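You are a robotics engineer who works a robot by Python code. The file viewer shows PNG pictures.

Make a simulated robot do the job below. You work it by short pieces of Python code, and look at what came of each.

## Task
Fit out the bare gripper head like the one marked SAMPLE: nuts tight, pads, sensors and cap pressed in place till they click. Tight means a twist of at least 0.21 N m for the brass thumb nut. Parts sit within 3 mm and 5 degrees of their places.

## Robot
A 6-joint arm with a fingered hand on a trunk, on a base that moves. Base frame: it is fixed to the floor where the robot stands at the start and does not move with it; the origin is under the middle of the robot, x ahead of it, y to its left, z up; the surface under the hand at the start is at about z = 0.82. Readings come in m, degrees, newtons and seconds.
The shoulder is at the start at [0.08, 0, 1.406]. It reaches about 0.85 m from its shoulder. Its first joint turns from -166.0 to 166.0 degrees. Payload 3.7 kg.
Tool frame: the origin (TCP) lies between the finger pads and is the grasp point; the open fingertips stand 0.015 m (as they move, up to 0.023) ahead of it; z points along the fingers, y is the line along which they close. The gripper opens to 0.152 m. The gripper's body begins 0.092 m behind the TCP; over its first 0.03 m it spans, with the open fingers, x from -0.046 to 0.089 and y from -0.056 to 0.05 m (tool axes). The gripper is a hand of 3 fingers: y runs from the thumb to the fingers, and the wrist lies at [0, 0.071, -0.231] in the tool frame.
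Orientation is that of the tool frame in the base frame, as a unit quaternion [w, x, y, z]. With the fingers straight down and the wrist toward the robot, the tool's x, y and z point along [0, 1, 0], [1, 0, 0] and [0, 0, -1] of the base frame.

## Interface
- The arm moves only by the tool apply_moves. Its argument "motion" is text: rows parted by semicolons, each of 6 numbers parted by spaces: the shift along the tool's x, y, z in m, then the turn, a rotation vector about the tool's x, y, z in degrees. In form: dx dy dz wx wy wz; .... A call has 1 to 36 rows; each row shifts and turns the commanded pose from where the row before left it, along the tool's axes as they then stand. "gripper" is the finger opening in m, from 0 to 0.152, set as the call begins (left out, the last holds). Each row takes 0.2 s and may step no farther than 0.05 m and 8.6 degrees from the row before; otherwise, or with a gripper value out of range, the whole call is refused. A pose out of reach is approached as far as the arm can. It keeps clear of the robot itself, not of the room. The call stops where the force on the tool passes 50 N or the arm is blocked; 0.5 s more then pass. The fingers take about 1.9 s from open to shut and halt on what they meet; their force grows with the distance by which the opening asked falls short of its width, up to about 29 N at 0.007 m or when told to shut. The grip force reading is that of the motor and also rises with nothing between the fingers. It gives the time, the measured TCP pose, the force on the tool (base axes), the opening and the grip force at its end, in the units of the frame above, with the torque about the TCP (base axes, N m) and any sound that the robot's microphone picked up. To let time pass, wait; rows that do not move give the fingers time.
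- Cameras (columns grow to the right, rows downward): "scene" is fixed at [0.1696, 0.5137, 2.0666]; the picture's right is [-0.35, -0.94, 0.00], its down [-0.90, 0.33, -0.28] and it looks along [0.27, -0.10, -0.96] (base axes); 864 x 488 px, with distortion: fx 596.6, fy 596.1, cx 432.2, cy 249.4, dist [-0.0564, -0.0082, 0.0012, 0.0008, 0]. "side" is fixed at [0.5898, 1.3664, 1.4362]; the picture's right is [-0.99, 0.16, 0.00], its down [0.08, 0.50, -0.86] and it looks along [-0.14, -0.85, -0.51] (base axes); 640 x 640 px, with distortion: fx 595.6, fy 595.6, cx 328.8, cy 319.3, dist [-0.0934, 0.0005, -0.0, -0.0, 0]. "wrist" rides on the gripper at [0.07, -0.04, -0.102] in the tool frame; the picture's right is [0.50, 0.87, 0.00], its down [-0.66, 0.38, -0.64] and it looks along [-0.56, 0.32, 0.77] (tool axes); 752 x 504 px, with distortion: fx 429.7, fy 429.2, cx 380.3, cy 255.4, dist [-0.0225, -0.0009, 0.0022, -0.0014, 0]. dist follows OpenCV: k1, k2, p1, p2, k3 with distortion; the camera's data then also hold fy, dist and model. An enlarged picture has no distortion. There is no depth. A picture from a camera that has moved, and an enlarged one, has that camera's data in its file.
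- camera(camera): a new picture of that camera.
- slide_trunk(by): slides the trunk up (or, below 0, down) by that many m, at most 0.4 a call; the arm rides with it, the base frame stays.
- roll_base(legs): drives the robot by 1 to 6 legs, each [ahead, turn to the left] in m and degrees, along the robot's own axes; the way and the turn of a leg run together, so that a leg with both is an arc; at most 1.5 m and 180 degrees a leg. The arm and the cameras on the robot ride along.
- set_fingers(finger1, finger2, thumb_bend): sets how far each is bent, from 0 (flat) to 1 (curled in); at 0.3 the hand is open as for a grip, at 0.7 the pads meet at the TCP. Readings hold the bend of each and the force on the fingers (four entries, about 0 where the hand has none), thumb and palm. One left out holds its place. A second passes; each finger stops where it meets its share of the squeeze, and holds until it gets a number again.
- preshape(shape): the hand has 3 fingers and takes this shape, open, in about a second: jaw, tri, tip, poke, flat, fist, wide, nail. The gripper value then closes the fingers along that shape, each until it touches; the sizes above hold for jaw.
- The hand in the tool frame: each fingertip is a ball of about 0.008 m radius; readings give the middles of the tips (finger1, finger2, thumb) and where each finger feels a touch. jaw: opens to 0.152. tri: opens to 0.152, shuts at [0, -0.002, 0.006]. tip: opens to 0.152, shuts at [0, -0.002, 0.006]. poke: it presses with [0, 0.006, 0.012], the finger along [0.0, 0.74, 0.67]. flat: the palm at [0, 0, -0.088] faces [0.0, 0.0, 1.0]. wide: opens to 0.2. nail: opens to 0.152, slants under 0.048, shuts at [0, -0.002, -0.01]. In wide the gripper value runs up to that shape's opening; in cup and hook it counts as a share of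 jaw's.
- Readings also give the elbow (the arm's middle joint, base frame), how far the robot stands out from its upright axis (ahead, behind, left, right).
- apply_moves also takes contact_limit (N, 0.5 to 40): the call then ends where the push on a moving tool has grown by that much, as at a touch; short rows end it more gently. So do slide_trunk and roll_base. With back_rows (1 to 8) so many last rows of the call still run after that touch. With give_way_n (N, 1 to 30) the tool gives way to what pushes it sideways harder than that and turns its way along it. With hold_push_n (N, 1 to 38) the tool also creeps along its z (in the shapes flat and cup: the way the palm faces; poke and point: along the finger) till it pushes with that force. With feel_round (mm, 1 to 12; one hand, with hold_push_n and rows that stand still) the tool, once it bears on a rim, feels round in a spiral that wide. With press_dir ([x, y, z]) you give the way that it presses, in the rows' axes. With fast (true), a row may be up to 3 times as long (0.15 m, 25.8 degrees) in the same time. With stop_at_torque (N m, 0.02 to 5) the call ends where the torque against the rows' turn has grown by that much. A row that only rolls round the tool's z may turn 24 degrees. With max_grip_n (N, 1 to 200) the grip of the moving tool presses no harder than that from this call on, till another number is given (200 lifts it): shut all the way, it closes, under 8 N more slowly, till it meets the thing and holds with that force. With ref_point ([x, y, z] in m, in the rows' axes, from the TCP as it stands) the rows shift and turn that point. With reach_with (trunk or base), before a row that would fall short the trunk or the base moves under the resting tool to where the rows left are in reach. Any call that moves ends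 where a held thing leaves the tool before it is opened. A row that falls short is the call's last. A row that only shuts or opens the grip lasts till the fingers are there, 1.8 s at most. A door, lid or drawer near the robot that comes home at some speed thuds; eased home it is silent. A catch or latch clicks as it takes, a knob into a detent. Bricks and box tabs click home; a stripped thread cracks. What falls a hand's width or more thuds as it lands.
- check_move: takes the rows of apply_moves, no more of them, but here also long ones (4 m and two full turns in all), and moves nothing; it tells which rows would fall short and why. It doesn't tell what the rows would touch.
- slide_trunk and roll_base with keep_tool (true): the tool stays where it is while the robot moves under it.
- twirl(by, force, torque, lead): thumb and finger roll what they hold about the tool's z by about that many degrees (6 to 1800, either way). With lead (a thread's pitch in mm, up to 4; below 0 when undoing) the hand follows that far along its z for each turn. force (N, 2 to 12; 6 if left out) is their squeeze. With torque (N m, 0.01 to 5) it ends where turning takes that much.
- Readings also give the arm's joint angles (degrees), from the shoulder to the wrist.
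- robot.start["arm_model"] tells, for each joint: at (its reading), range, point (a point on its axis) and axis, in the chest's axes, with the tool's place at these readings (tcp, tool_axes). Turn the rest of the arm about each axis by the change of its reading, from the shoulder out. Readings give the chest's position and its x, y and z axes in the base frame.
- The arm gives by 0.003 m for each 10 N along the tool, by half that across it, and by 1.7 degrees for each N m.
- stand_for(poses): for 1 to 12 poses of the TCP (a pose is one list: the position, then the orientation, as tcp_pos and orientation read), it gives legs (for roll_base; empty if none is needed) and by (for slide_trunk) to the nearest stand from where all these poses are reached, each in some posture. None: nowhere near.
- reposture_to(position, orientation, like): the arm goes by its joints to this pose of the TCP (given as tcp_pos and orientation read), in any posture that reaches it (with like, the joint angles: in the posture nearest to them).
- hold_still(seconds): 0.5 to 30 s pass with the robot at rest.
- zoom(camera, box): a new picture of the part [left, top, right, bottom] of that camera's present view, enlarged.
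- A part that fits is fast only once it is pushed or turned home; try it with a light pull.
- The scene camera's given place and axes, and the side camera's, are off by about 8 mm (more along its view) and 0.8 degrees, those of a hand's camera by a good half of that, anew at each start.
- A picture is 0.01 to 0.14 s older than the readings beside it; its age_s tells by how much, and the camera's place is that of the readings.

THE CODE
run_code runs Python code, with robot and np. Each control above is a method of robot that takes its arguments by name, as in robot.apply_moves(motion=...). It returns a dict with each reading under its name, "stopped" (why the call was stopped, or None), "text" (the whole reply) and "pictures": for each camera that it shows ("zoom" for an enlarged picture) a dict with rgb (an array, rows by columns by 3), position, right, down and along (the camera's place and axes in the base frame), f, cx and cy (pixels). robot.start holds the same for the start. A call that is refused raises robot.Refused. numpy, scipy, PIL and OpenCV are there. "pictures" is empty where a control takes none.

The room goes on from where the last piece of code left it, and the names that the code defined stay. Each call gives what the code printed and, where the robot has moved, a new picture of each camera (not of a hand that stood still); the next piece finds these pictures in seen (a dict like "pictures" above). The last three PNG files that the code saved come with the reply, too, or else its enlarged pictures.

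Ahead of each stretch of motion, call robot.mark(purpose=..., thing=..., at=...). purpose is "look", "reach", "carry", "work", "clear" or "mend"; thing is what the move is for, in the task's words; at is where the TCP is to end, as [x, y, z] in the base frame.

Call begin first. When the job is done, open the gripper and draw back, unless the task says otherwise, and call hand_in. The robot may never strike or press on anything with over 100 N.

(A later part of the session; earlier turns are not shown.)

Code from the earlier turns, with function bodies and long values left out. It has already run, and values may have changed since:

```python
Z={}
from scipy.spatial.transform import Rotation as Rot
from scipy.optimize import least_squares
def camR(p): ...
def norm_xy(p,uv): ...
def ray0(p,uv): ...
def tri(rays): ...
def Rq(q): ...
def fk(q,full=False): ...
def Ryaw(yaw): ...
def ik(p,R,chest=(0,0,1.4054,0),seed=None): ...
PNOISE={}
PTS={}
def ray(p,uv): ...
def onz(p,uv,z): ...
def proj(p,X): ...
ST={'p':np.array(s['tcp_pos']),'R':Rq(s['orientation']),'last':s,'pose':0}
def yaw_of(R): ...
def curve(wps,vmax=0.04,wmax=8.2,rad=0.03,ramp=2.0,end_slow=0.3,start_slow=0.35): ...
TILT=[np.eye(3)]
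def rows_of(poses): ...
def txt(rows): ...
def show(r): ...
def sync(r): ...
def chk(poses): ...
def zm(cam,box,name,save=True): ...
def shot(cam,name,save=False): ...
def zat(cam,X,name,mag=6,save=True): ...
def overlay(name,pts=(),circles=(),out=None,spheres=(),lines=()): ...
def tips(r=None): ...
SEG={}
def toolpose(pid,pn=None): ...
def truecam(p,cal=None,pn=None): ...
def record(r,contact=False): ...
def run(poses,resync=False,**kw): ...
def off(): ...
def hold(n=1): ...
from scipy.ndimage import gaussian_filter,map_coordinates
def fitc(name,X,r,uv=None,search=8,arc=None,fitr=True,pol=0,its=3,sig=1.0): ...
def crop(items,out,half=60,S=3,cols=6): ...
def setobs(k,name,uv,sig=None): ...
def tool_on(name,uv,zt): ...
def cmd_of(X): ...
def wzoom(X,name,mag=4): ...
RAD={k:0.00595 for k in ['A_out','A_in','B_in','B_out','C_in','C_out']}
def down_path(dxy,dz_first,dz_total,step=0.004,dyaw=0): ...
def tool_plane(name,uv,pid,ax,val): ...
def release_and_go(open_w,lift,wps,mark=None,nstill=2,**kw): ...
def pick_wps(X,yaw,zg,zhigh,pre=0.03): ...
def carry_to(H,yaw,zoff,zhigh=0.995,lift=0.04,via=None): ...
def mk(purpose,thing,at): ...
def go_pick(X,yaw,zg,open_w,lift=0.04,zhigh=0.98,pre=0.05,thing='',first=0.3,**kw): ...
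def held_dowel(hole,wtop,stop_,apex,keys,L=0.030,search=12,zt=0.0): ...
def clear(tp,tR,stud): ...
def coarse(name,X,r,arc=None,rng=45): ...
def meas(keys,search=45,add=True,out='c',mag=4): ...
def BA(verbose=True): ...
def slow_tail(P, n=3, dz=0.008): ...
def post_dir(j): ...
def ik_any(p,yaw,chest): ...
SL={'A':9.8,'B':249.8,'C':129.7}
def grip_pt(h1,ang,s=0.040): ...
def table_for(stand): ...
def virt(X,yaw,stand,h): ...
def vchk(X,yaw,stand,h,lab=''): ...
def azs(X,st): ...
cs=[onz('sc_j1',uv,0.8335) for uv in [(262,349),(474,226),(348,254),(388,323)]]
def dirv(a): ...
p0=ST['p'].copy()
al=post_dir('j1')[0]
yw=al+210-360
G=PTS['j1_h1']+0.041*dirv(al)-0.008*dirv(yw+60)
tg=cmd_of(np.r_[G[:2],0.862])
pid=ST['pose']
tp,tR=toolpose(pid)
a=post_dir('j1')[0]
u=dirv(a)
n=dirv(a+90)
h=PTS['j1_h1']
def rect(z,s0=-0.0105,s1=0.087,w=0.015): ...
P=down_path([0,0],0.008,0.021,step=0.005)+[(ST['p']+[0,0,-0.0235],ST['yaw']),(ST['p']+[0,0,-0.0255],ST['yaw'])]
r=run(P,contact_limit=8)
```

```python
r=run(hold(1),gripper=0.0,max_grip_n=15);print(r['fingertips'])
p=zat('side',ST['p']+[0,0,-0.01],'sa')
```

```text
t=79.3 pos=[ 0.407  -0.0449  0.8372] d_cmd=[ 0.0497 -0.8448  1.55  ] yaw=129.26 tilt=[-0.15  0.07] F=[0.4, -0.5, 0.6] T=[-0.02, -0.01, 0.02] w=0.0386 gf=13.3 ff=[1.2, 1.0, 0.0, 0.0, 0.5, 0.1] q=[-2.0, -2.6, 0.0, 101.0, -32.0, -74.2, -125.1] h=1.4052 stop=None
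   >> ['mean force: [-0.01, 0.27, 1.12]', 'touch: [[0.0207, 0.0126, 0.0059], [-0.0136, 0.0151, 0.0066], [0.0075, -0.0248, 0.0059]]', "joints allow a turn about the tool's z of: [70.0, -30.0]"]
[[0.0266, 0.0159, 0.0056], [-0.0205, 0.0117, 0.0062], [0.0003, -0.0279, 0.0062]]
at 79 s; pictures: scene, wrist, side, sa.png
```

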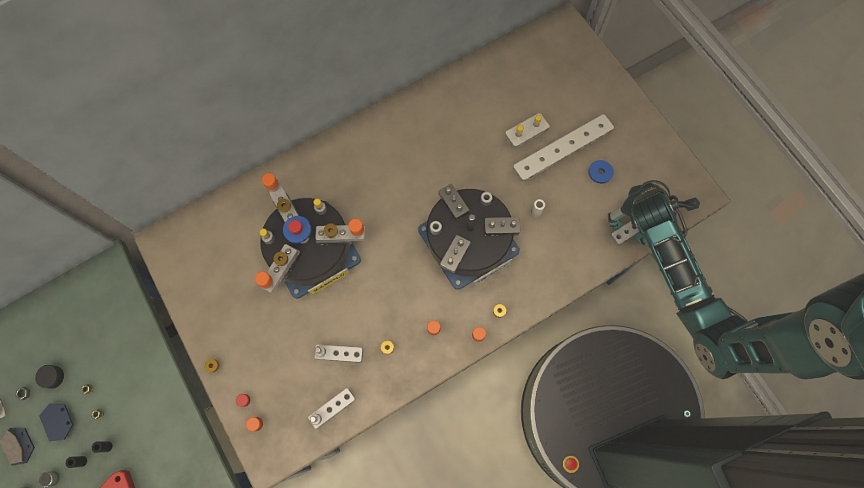

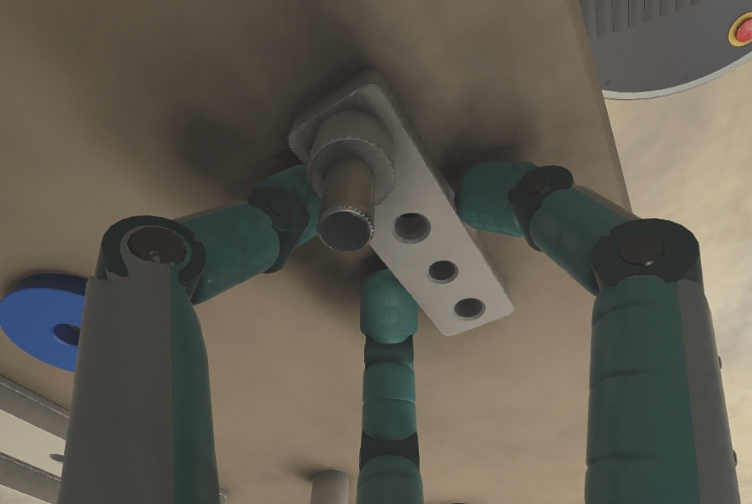

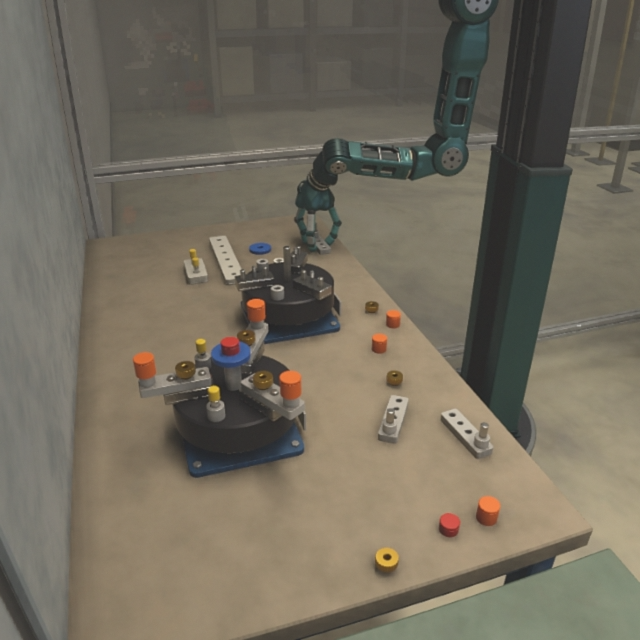

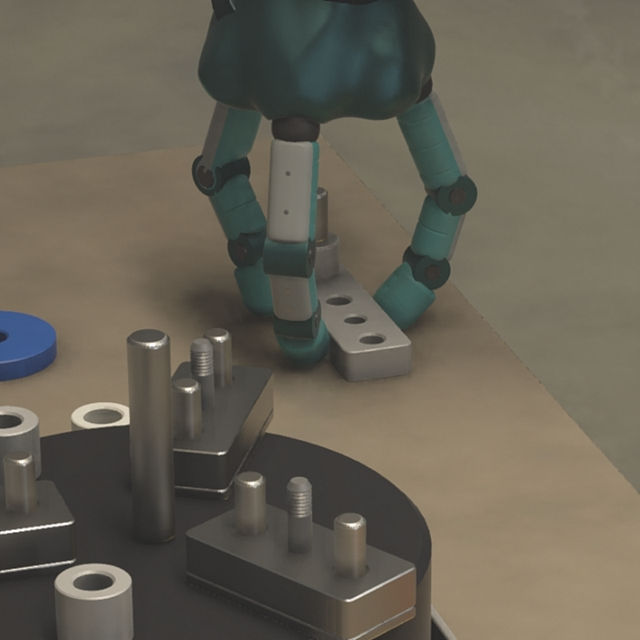

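```python
r=robot.hold_still(seconds=0.6);show(r);print(r['fingertips']);ST['last']=r
p=shot('wrist','wa',True)
```

```text
t=79.9 pos=[ 0.4069 -0.0452  0.8368] d_cmd=[-0.0503 -1.1448  1.15  ] yaw=129.26 tilt=[-0.22 -0.08] F=[0.9, 0.4, 1.2] T=[-0.02, 0.02, -0.01] w=0.035 gf=15.4 ff=[17.7, 10.6, 0.0, 0.0, 6.4, 0.1] q=[-2.0, -2.6, 0.0, 100.9, -32.1, -74.3, -125.1] h=1.4052 stop=None
   >> ['mean force: [0.36, 0.1, 0.67]', 'touch: [[0.0244, 0.0143, 0.006], [-0.009, 0.0113, 0.0064], [0.0051, -0.0136, 0.0031]]']
[[0.0281, 0.016, 0.0061], [-0.0139, 0.0081, 0.0034], [0.0002, -0.0171, 0.0024]]
at 80 s; pictures: scene, wrist, side, wa.png
```

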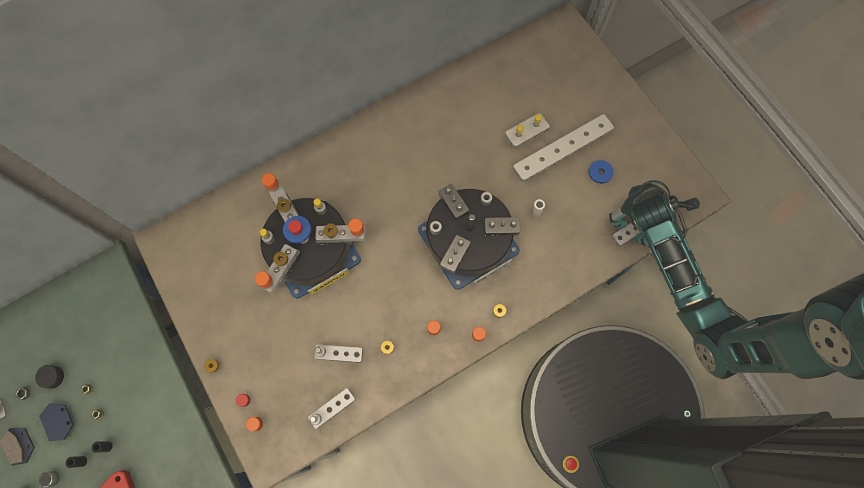

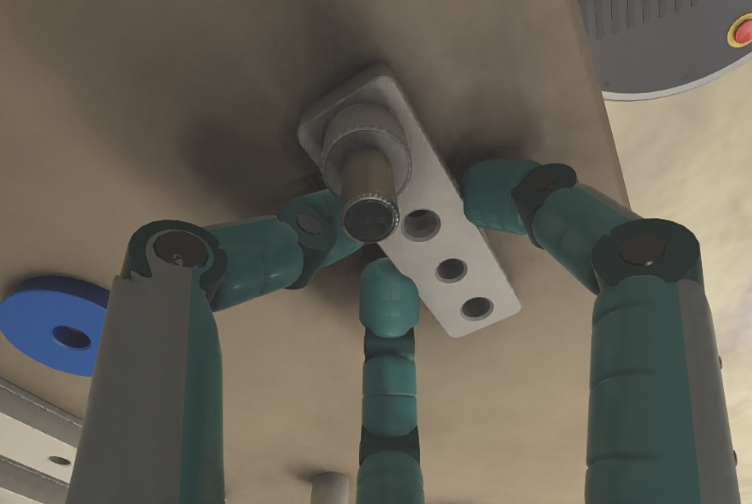

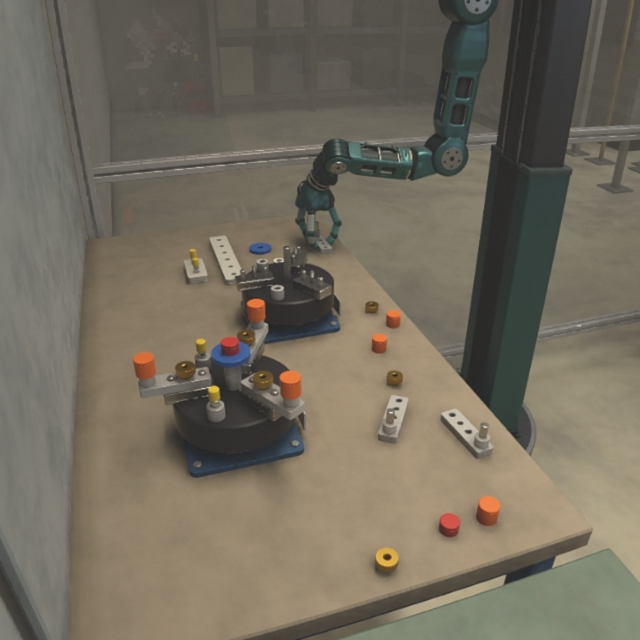

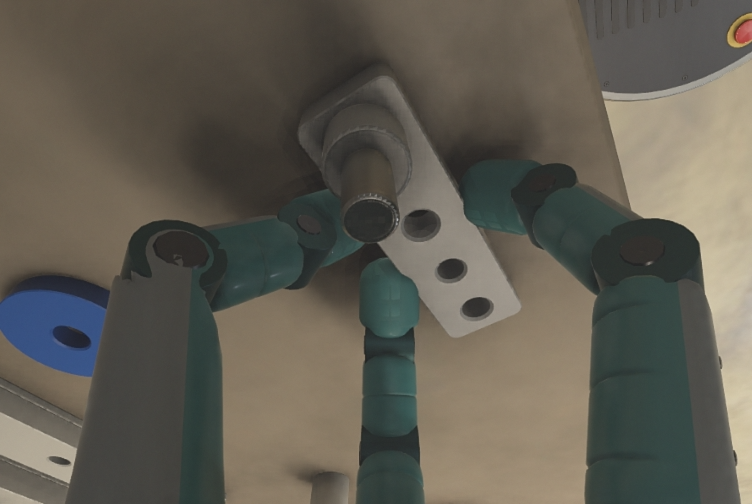

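```python
def trunk(by,**kw):
    h0=ST['last']['chest position'][2]
    r=robot.slide_trunk(by=float(by),**kw)
    if not kw.get('keep_tool'): ST['p']=ST['p']+[0,0,r['chest position'][2]-h0]
    ST['last']=r;ST['pose']+=1;show(r)
    if r['stopped']: sync(r);ST['seg']+=1
    record(r);return r
Gb=np.r_[grip_pt(PTS['B_in'],SL['B'],0.041),0.937]
mk('carry','jaw 1 to the near slide',Gb)
r=trunk(0.072);print(r['fingertips'],r['trunk travel left (down, up)'])
p=zm('wrist',[280,60,560,350],'wa');p=zat('side',ST['p']+[0,0,0.0],'sa')
```

```text
t=81.3 pos=[ 0.4073 -0.0443  0.9063] d_cmd=[ 0.3497 -0.2448 -1.85  ] yaw=129.26 tilt=[-0.22 -0.08] F=[0.1, -0.2, -0.4] T=[-0.03, -0.03, -0.02] w=0.0353 gf=15.2 ff=[16.5, 10.3, 0.0, 0.0, 6.1, 0.0] q=[-2.0, -2.6, 0.0, 100.8, -32.2, -74.1, -125.0] h=1.4777 stop=None
   >> ['touch: [[0.0235, 0.014, 0.0064], [-0.0092, 0.0103, 0.0082], [0.0054, -0.0145, 0.0028]]']
[[0.0288, 0.0174, 0.0066], [-0.0139, 0.0081, 0.0034], [0.0002, -0.0171, 0.0024]] [-0.838, 0.002]
at 81 s; pictures: scene, wrist, side, wa.png, sa.png
```

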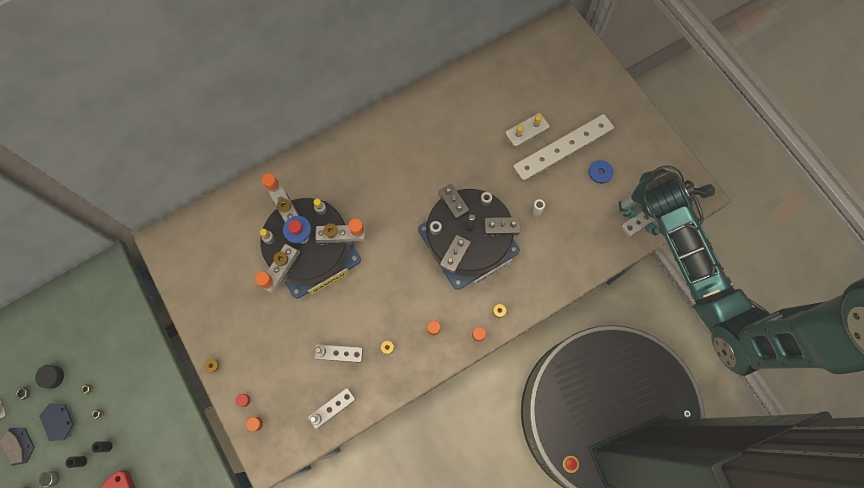

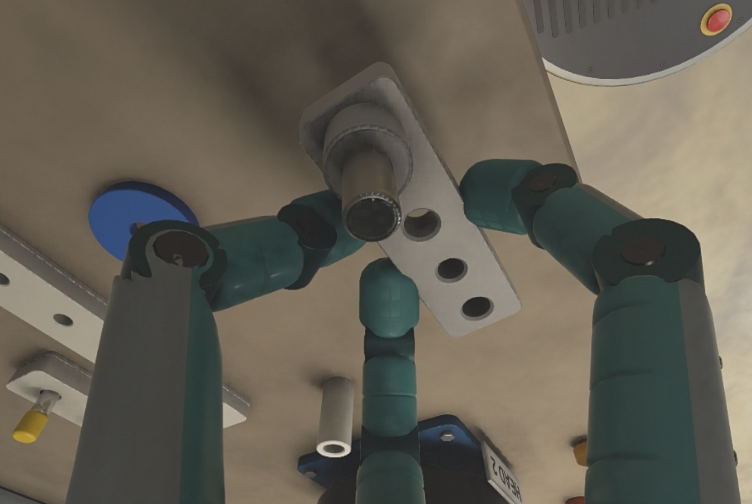

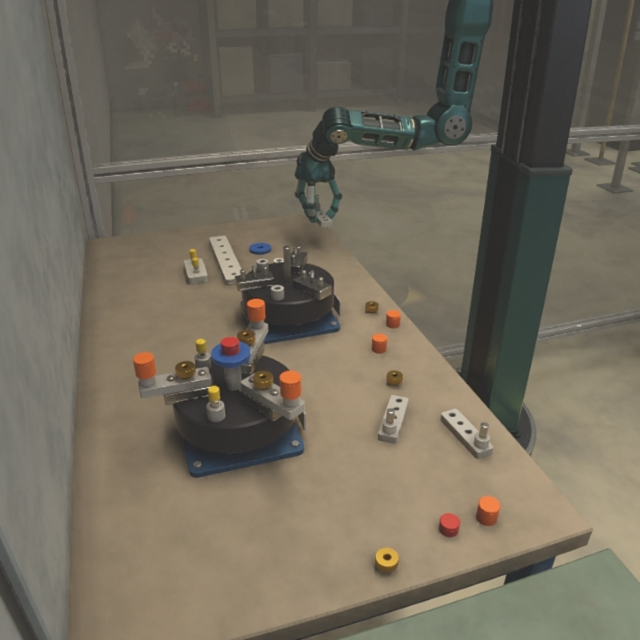

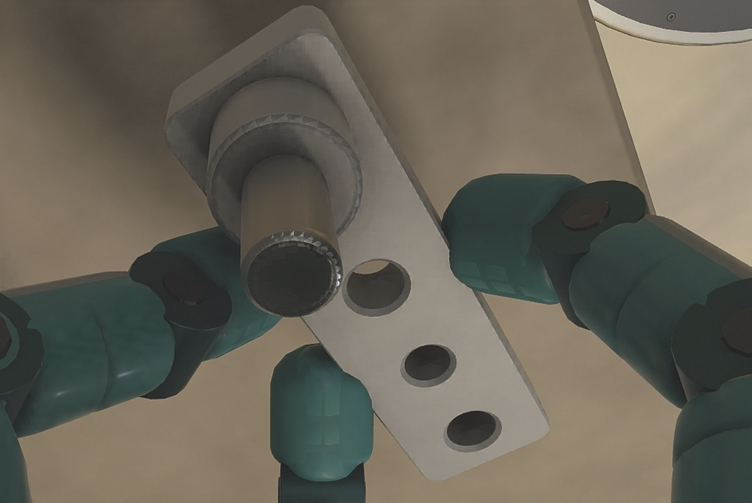

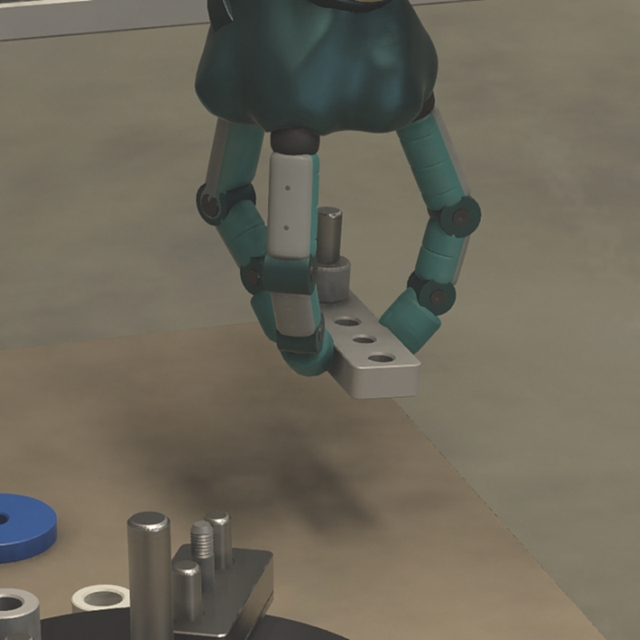

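```python
def fit_rigid(names,model,R,t,searches=(8,4,2,2),prior=None):
    """model: list of (centre,radius[,angles lo,hi in the object's frame]); R,t object->world"""
    P=[];T=[]
    for m in model:
        lo,hi=m[2] if len(m)>2 else (0,360)
        a=np.radians(np.arange(lo,hi,4.0));P.append(np.array(m[0])+m[1]*np.c_[np.cos(a),np.sin(a),0*a]);T.append(np.c_[-np.sin(a),np.cos(a),0*a])
    P=np.vstack(P);T=np.vstack(T);c0=P.mean(0);R0=R.copy()
    for sr in searches:
        E=[]
        for n in names:
            p=Z[n]
            if '_g' not in p: p['_g']=[gaussian_filter(p['rgb'][:,:,c].astype(float),1.0) for c in range(3)]
            c=proj(p,P@R.T+t);tg=proj(p,(P+1e-5*T)@R.T+t)-c;tg/=np.linalg.norm(tg,axis=1)[:,None];nn=np.c_[tg[:,1],-tg[:,0]]
            ss=np.arange(-sr,sr+.01,.25);q=c[:,None,:]+ss[None,:,None]*nn[:,None,:]
            v=np.array([map_coordinates(g,[q[...,1],q[...,0]],order=1,mode='nearest') for g in p['_g']])
            g=np.sqrt((np.gradient(v,axis=2)**2).sum(0));w=np.minimum(g.max(1)/np.median(g.max(1)),1);g=np.sqrt(g)*np.exp(-(ss/sr)**2/2)[None,:]
            E.append((p,q[np.arange(len(P)),g.argmax(1)],nn,w))
        def pose(x):
            Rn=Rot.from_rotvec(x[3:]/50).as_matrix()@R;return Rn,t+R@c0-Rn@c0+x[:3]/1000
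        def f(x):
            Rn,tn=pose(x);return np.concatenate([w*((proj(p,P@Rn.T+tn)-e)*nn).sum(1) for p,e,nn,w in E]+([Rot.from_matrix(Rn@R0.T).as_rotvec()/prior] if prior else []))
        s_=least_squares(f,np.zeros(6),loss='cauchy',f_scale=0.8);R,t=pose(s_.x)
    return R,t,np.sqrt(np.median(s_.fun**2)),(np.abs(s_.fun)<1.2).mean()
def draw_model(name,model,R,t,out=None):
    a=np.linspace(0,2*np.pi,49)
    overlay(name,lines=[(np.array(m[0])+m[1]*np.c_[np.cos(a),np.sin(a),0*a])@R.T+t for m in model],out=out)
def pnp(obs,R,t):
    def f(x):
        Rn=Rot.from_rotvec(x[3:]/50).as_matrix()@R;return np.concatenate([proj(n,Rn@np.array(X)+t+x[:3]/1000)-uv for n,X,uv in obs])
    s_=least_squares(f,np.zeros(6));return Rot.from_rotvec(s_.x[3:]/50).as_matrix()@R,t+s_.x[:3]/1000,s_.fun
def Rz(a): return Rot.from_euler('z',a,degrees=True).as_matrix()
# pin geometry from the view on the table
nm=[n for n in Z if n.endswith('_j1_h3')][0]
uv=coarse(nm,PTS['j1_pin'],0.005,None,25);X,rr,uv,e,fr=fitc(nm,PTS['j1_pin'],0.005,uv=uv,search=3);print(rr,e,fr);setobs('j1_pin',nm,uv,1.5);BA(False)
crop([(nm,X,rr,'pin')],'c')
print(Rz(post_dir('j1')[0]).T@(PTS['j1_pin']-PTS['j1_h1']),Rz(post_dir('j1')[0]).T@(PTS['j1_h3']-PTS['j1_h1']))
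JP=np.array([0.076,0,0.0377]);JM=[((0,0,0),0.00628),((0.022,0,0),0.00558),((0.044,0,0),0.00628),(JP,rr)]
pid=ST['pose'];tp,tR=toolpose(pid)
R,t,e=pnp([('wa',(0,0,0),(473,431)),('wa',(0.022,0,0),(429,365)),('wa',(0.044,0,0),(376.5,287)),('wa',JP,(291,277))],Rz(279),PTS['j1_h1']+[0,0,0.07]);print(e)
R,t,e,fr=fit_rigid(['wa'],JM,R,t,(3,2,2));print(e,fr)
print('origin in tool',tR.T@(t-tp)*1000,'roll,pitch,yaw',Rot.from_matrix(R).as_euler('xyz',degrees=True))
draw_model('wa',JM,R,t);draw_model('sa',JM,R,t)
```

```text
0.005000740582718744 0.7567071522448632 0.725
[0.0762 0.     0.0376] [ 0.0441 -0.0001  0.    ]
[ 0.0703 -0.0162 -0.1285  0.0357  0.0567 -0.022   0.001   0.0019]
0.21778097735400007 0.9888888888888889
origin in tool [-7.0894 40.9495  1.4987] roll,pitch,yaw [  4.4374  -0.4265 -79.4558]
at 81 s; pictures: c.png, wa_o.png, sa_o.png
```

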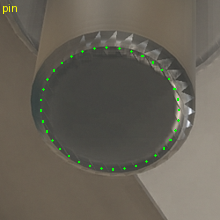

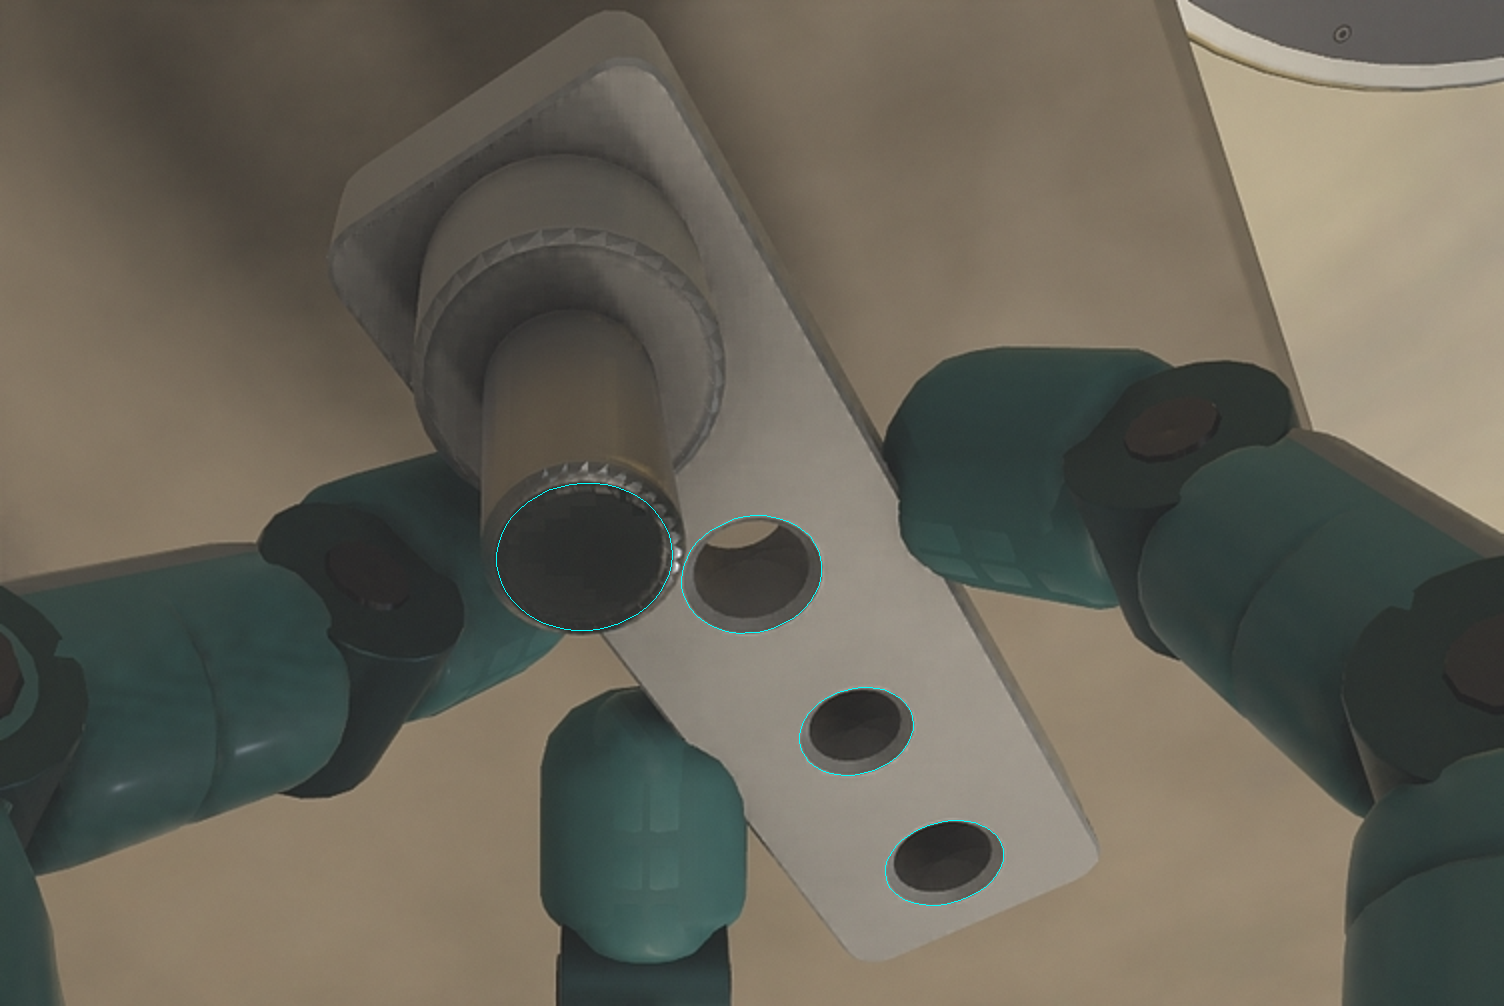

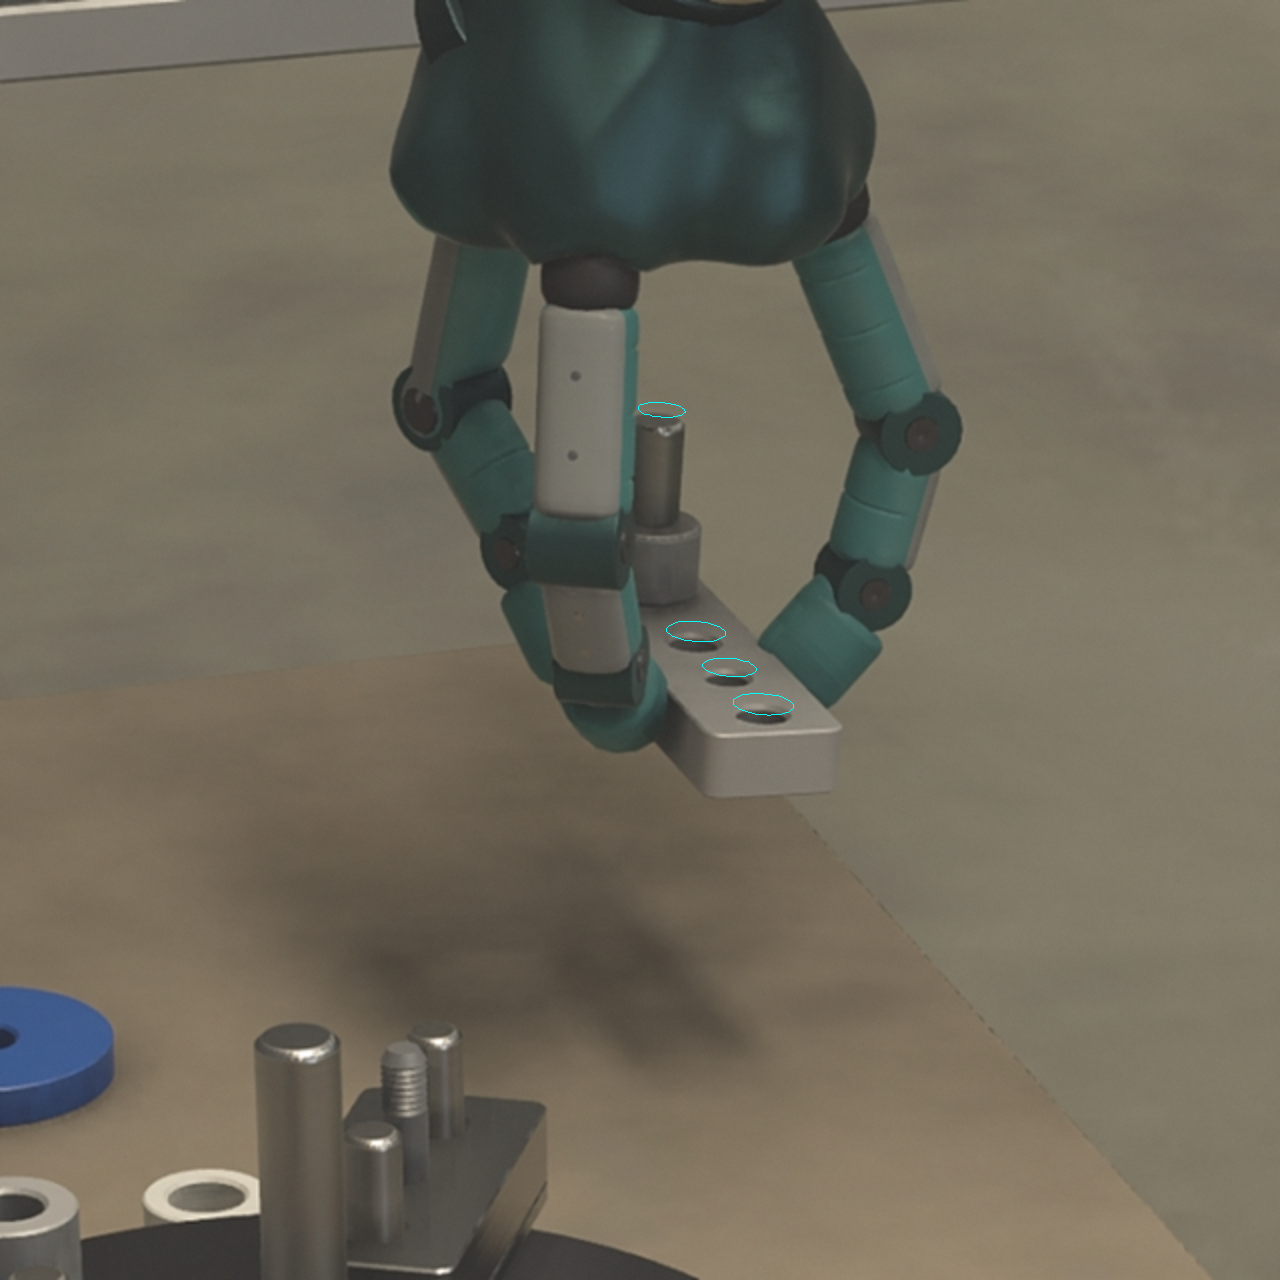

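```python
HELD={'R':tR.T@R,'t':tR.T@(t-tp)}
def slide_frame(s_):
    v=PTS[s_+'_out']-PTS[s_+'_in'];a=np.degrees(np.arctan2(v[1],v[0]));m=(PTS[s_+'_out']+PTS[s_+'_in'])/2
    return Rz(a),m-0.022*dirv(a)
def tool_for(Ro,to):
    Rt=Ro@HELD['R'].T;return to-Rt@HELD['t'],Rt
def split(Rt):
    y=yaw_of(Rt);y=ST['yaw']+((y-ST['yaw']+180)%360-180);return y,Rt@Ryaw(y).T
Ro,to=slide_frame('B');JT=0.0135
pt,Rt=tool_for(Ro,to+[0,0,JT+0.0236+0.005]);yw,TL=split(Rt);print(pt,yw,np.degrees(Rot.from_matrix(TL).as_rotvec()))
TILT[0]=TL
tg=cmd_of(pt)+[0,0,0.001];p0=ST['p'].copy()
P=slow_tail(curve([(np.array([0.435,0.06,0.955]),120,0.05),(tg+0.055*dirv(250)+[0,0,0.006],yw+3,0.03),(tg+[0,0,0.004],yw,0.004),(tg,yw)],end_slow=0.15,ramp=3),n=2,dz=0.003)
chk(P)
seed=ST['last']['joint angles']
for p_,y_ in P:
    seed,e=ik(p_,TL@Ryaw(y_),(0,0,1.4777,0),seed);print(p_,round(y_,1),seed.round(1),round(e,2))
```

```text
[0.4922 0.2226 0.9636] 98.28507878745916 [1.9393 4.0139 0.0805]
13 rows; every row is in reach
fingertips at the last pose, as now bent (base frame): [[0.461, 0.236, 0.96], [0.505, 0.233, 0.96], [0.495, 0.206, 0.961]]
[ 0.41   -0.0327  0.9133] 128.2 [  -2.8    0.7    0.    99.4  -30.1  -80.1 -126.2] 0.0
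[ 0.415  -0.0142  0.9216] 126.5 [  -6.4    2.1    0.    99.5  -31.7  -84.1 -122.6] 0.0
[0.4219 0.0113 0.9331] 124.3 [ -11.     4.5    0.    99.1  -33.6  -89.4 -118.1] 0.0
[0.431  0.0442 0.9467] 121.1 [ -16.3    8.2    0.    97.4  -35.7  -95.8 -112.6] 0.0
[0.4414 0.078  0.9565] 116.8 [ -21.1   12.7    0.    93.2  -37.4 -101.5 -105.9] 0.0
[0.453  0.1125 0.962 ] 111.2 [ -25.1   18.1    0.    86.4  -38.2 -106.2  -97.8] 0.0
[0.4649 0.147  0.9666] 105.5 [ -28.5   24.1    0.    77.7  -37.8 -109.8  -89. ] 0.0
[0.477  0.1816 0.9691] 101.0 [ -31.3   30.6    0.    67.2  -36.3 -111.1  -80.4] 0.0
[0.486  0.2064 0.9685] 99.3 [ -33.1   35.6    0.    57.9  -34.7 -109.8  -74.8] 0.0
[0.4914 0.2213 0.9679] 98.4 [ -34.2   39.1    0.    51.1  -33.7 -108.1  -71.2] 0.0
[0.4923 0.2236 0.9669] 98.3 [ -34.3   39.8    0.    49.6  -33.4 -107.6  -70.5] 0.0
[0.4923 0.2236 0.9649] 98.3 [ -34.3   39.8    0.    49.   -33.4 -107.2  -70.2] 0.0
[0.4923 0.2236 0.9639] 98.3 [ -34.3   39.9    0.    48.7  -33.3 -107.   -70.1] 0.0
at 81 s; pictures: scene, wrist, side
```

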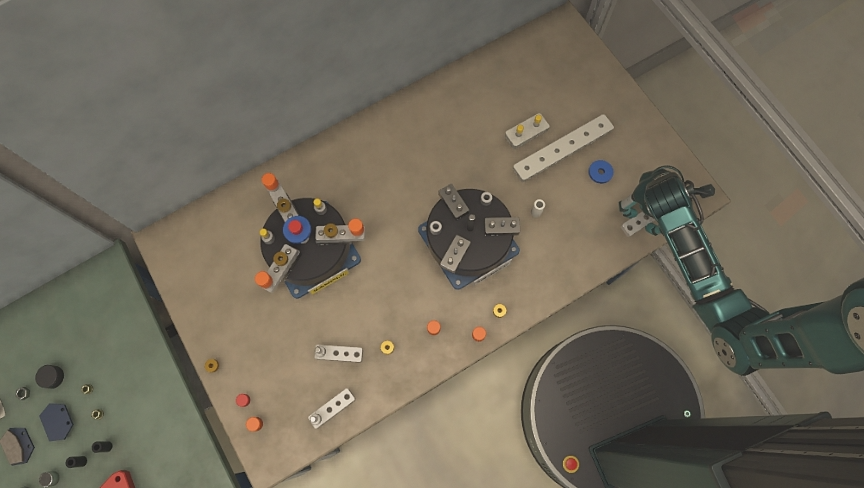

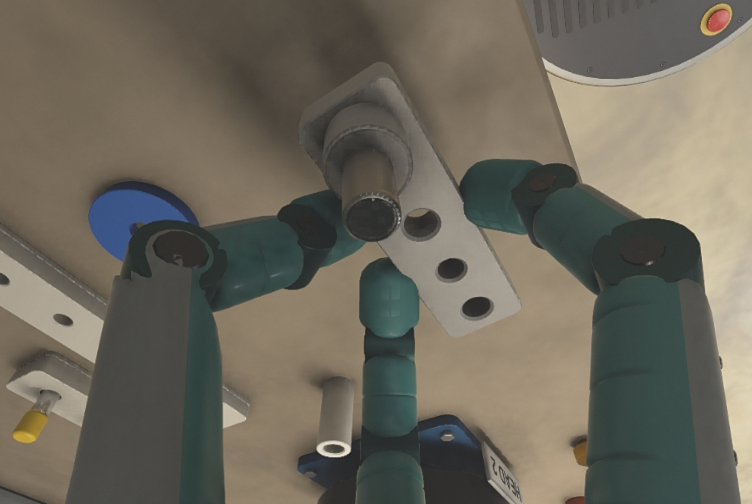

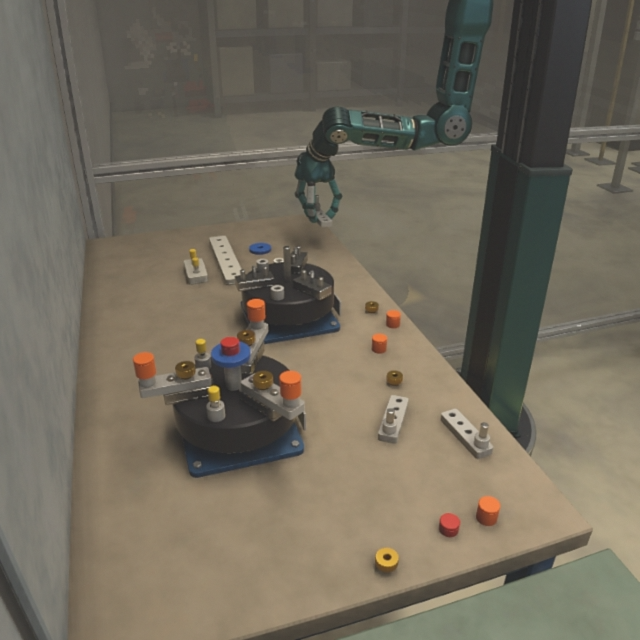

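```python
tg=cmd_of(pt)+[0,0,0.004]
P=slow_tail(curve([(np.array([0.435,0.06,0.962]),121,0.05),(tg+0.055*dirv(250)+[0,0,0.008],yw+5,0.03),(tg+[0,0,0.005],yw,0.004),(tg,yw)],end_slow=0.15,ramp=3),n=2,dz=0.003)
chk(P)
r=run(P);ST['seg']+=1;record(r);SEG[ST['seg']]=(np.array(r['tcp_pos'])-ST['p']+SEG[0])/2
p=zm('wrist',[280,60,560,350],'wa');p=zat('side',ST['p']+[0,0,-0.02],'sa');p=zat('scene',ST['p']+[0,0.02,-0.02],'sb')
```

```text
13 rows; every row is in reach
fingertips at the last pose, as now bent (base frame): [[0.461, 0.236, 0.963], [0.505, 0.233, 0.963], [0.495, 0.206, 0.964]]
t=84.2 pos=[0.4938 0.2232 0.9655] d_cmd=[ 1.5029 -0.45   -1.3675] yaw=98.53 tilt=[-4.27  1.75] F=[-0.6, 0.0, -1.6] T=[-0.01, 0.0, -0.03] w=0.0354 gf=15.7 ff=[16.2, 10.4, 0.0, 0.0, 5.9, 0.1] q=[-34.2, 39.9, 0.0, 49.0, -33.5, -107.2, -70.8] h=1.4777 stop=None
   >> ['touch: [[0.0241, 0.0142, 0.0063], [-0.0081, 0.0092, 0.0085], [0.0053, -0.0139, 0.0025]]', "joints allow a turn about the tool's z of: [30.0, -100.0]"]
at 84 s; pictures: scene, wrist, side, wa.png, sa.png, sb.png
```

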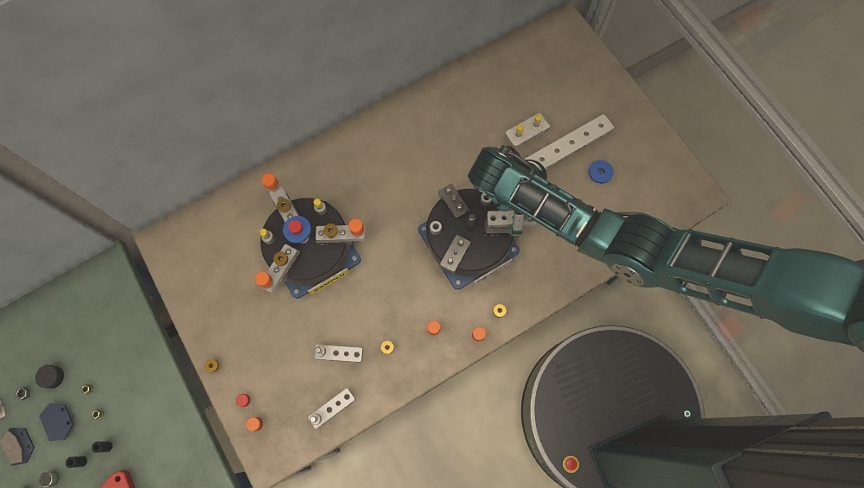

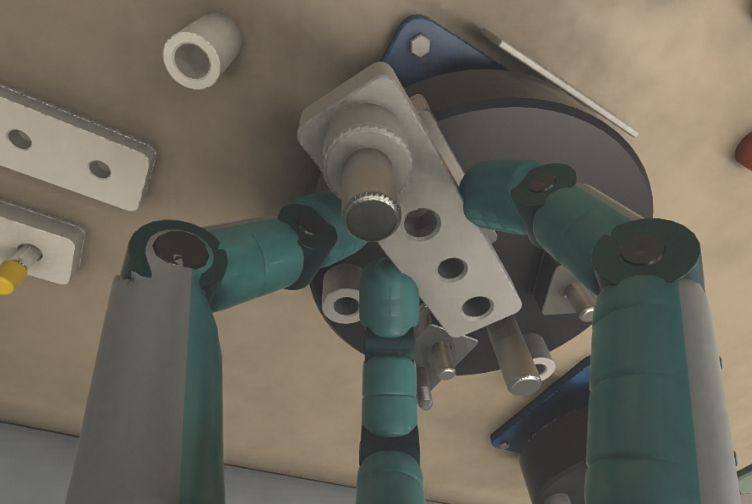

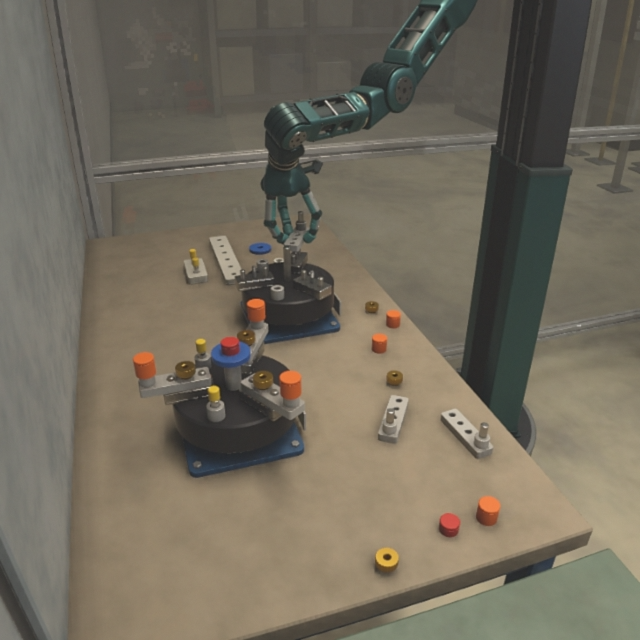

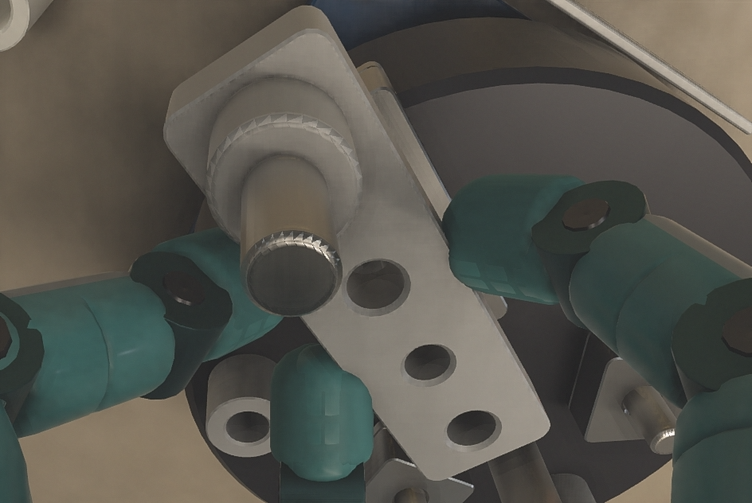

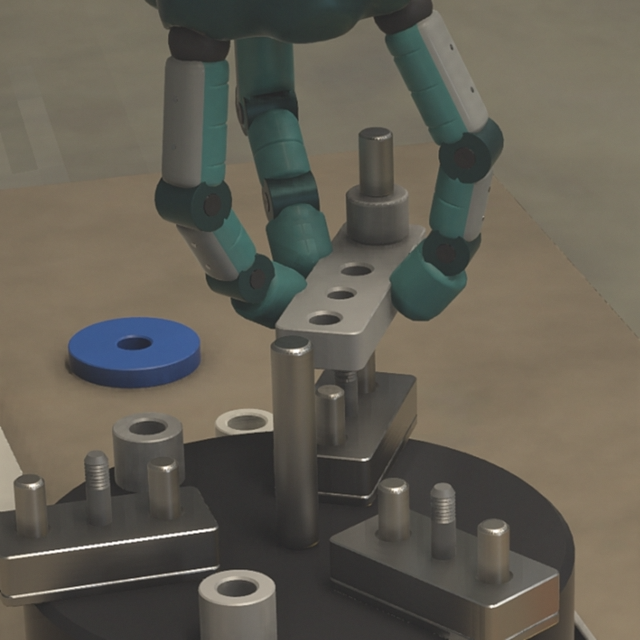

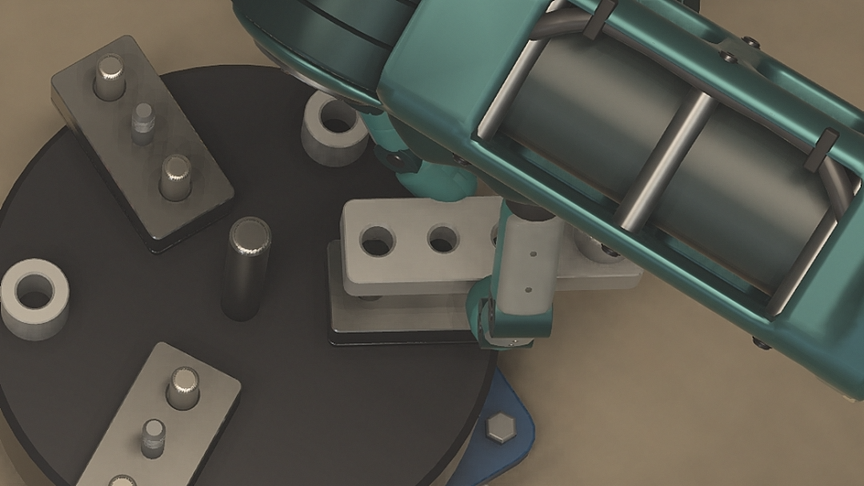

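```python
RAD.update(spacer=0.0075,r6=0.0062)
pid=ST['pose']
meas([('S1',[(60,290)]),'spacer','r6','post'],search=40);BA(False);print(PNOISE[pid][:3]*1000,np.degrees(PNOISE[pid][3:]))
def jaw_report(s_,R,t,lab):
    Ro,to=slide_frame(s_);e=Ro.T@(t+R@np.array([0.022,0,-JT])-(to+Ro@np.array([0.022,0,0])))
    print(lab,'underside at stud hole (along,left,up) mm',(e*1000).round(2),'rpy',Rot.from_matrix(Ro.T@R).as_euler('xyz',degrees=True).round(2))
tp,tR=toolpose(pid)
R,t,e,fr=fit_rigid(['wa'],JM,tR@HELD['R'],tp+tR@HELD['t'],(4,2,2));print(e,fr);jaw_report('B',R,t,'wrist')
HELD={'R':tR.T@R,'t':tR.T@(t-tp)}
for k,sd,sc in [((0,0,0),(323.5,317.5),(377.5,241)),((0.022,0,0),(341,293),(443.5,239))]:
    X,e=tri([ray('sa',sd),ray('sb',sc)]);print('fixed - wrist',(X-(R@np.array(k)+t))*1000,e[0]*1000)
draw_model('sa',JM,R,t);draw_model('sb',JM,R,t)
```

```text
S1 d [1.09 0.49 0.  ] dia 23.2 rms 0.26 in 0.96
spacer d [-0.03  0.55  0.  ] dia 14.65 rms 0.12 in 1.0
r6 d [0.01 0.88 0.  ] dia 11.53 rms 0.26 in 0.98
post d [0.83 1.29 0.  ] dia 11.47 rms 0.36 in 0.85
[ 0.7807 -0.7539 -0.8832] [-0.225   0.0939  0.125 ]
0.10660797574703626 0.9805555555555555
wrist underside at stud hole (along,left,up) mm [-1.03  0.66 30.27] rpy [-0.21 -0.2   0.27]
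fixed - wrist [-0.0884 -0.1446  0.8556] 0.30093359786911184
fixed - wrist [-0.2457 -0.1552  0.6614] 0.0281420179893084
at 84 s; pictures: c.png, sa_o.png, sb_o.png
```

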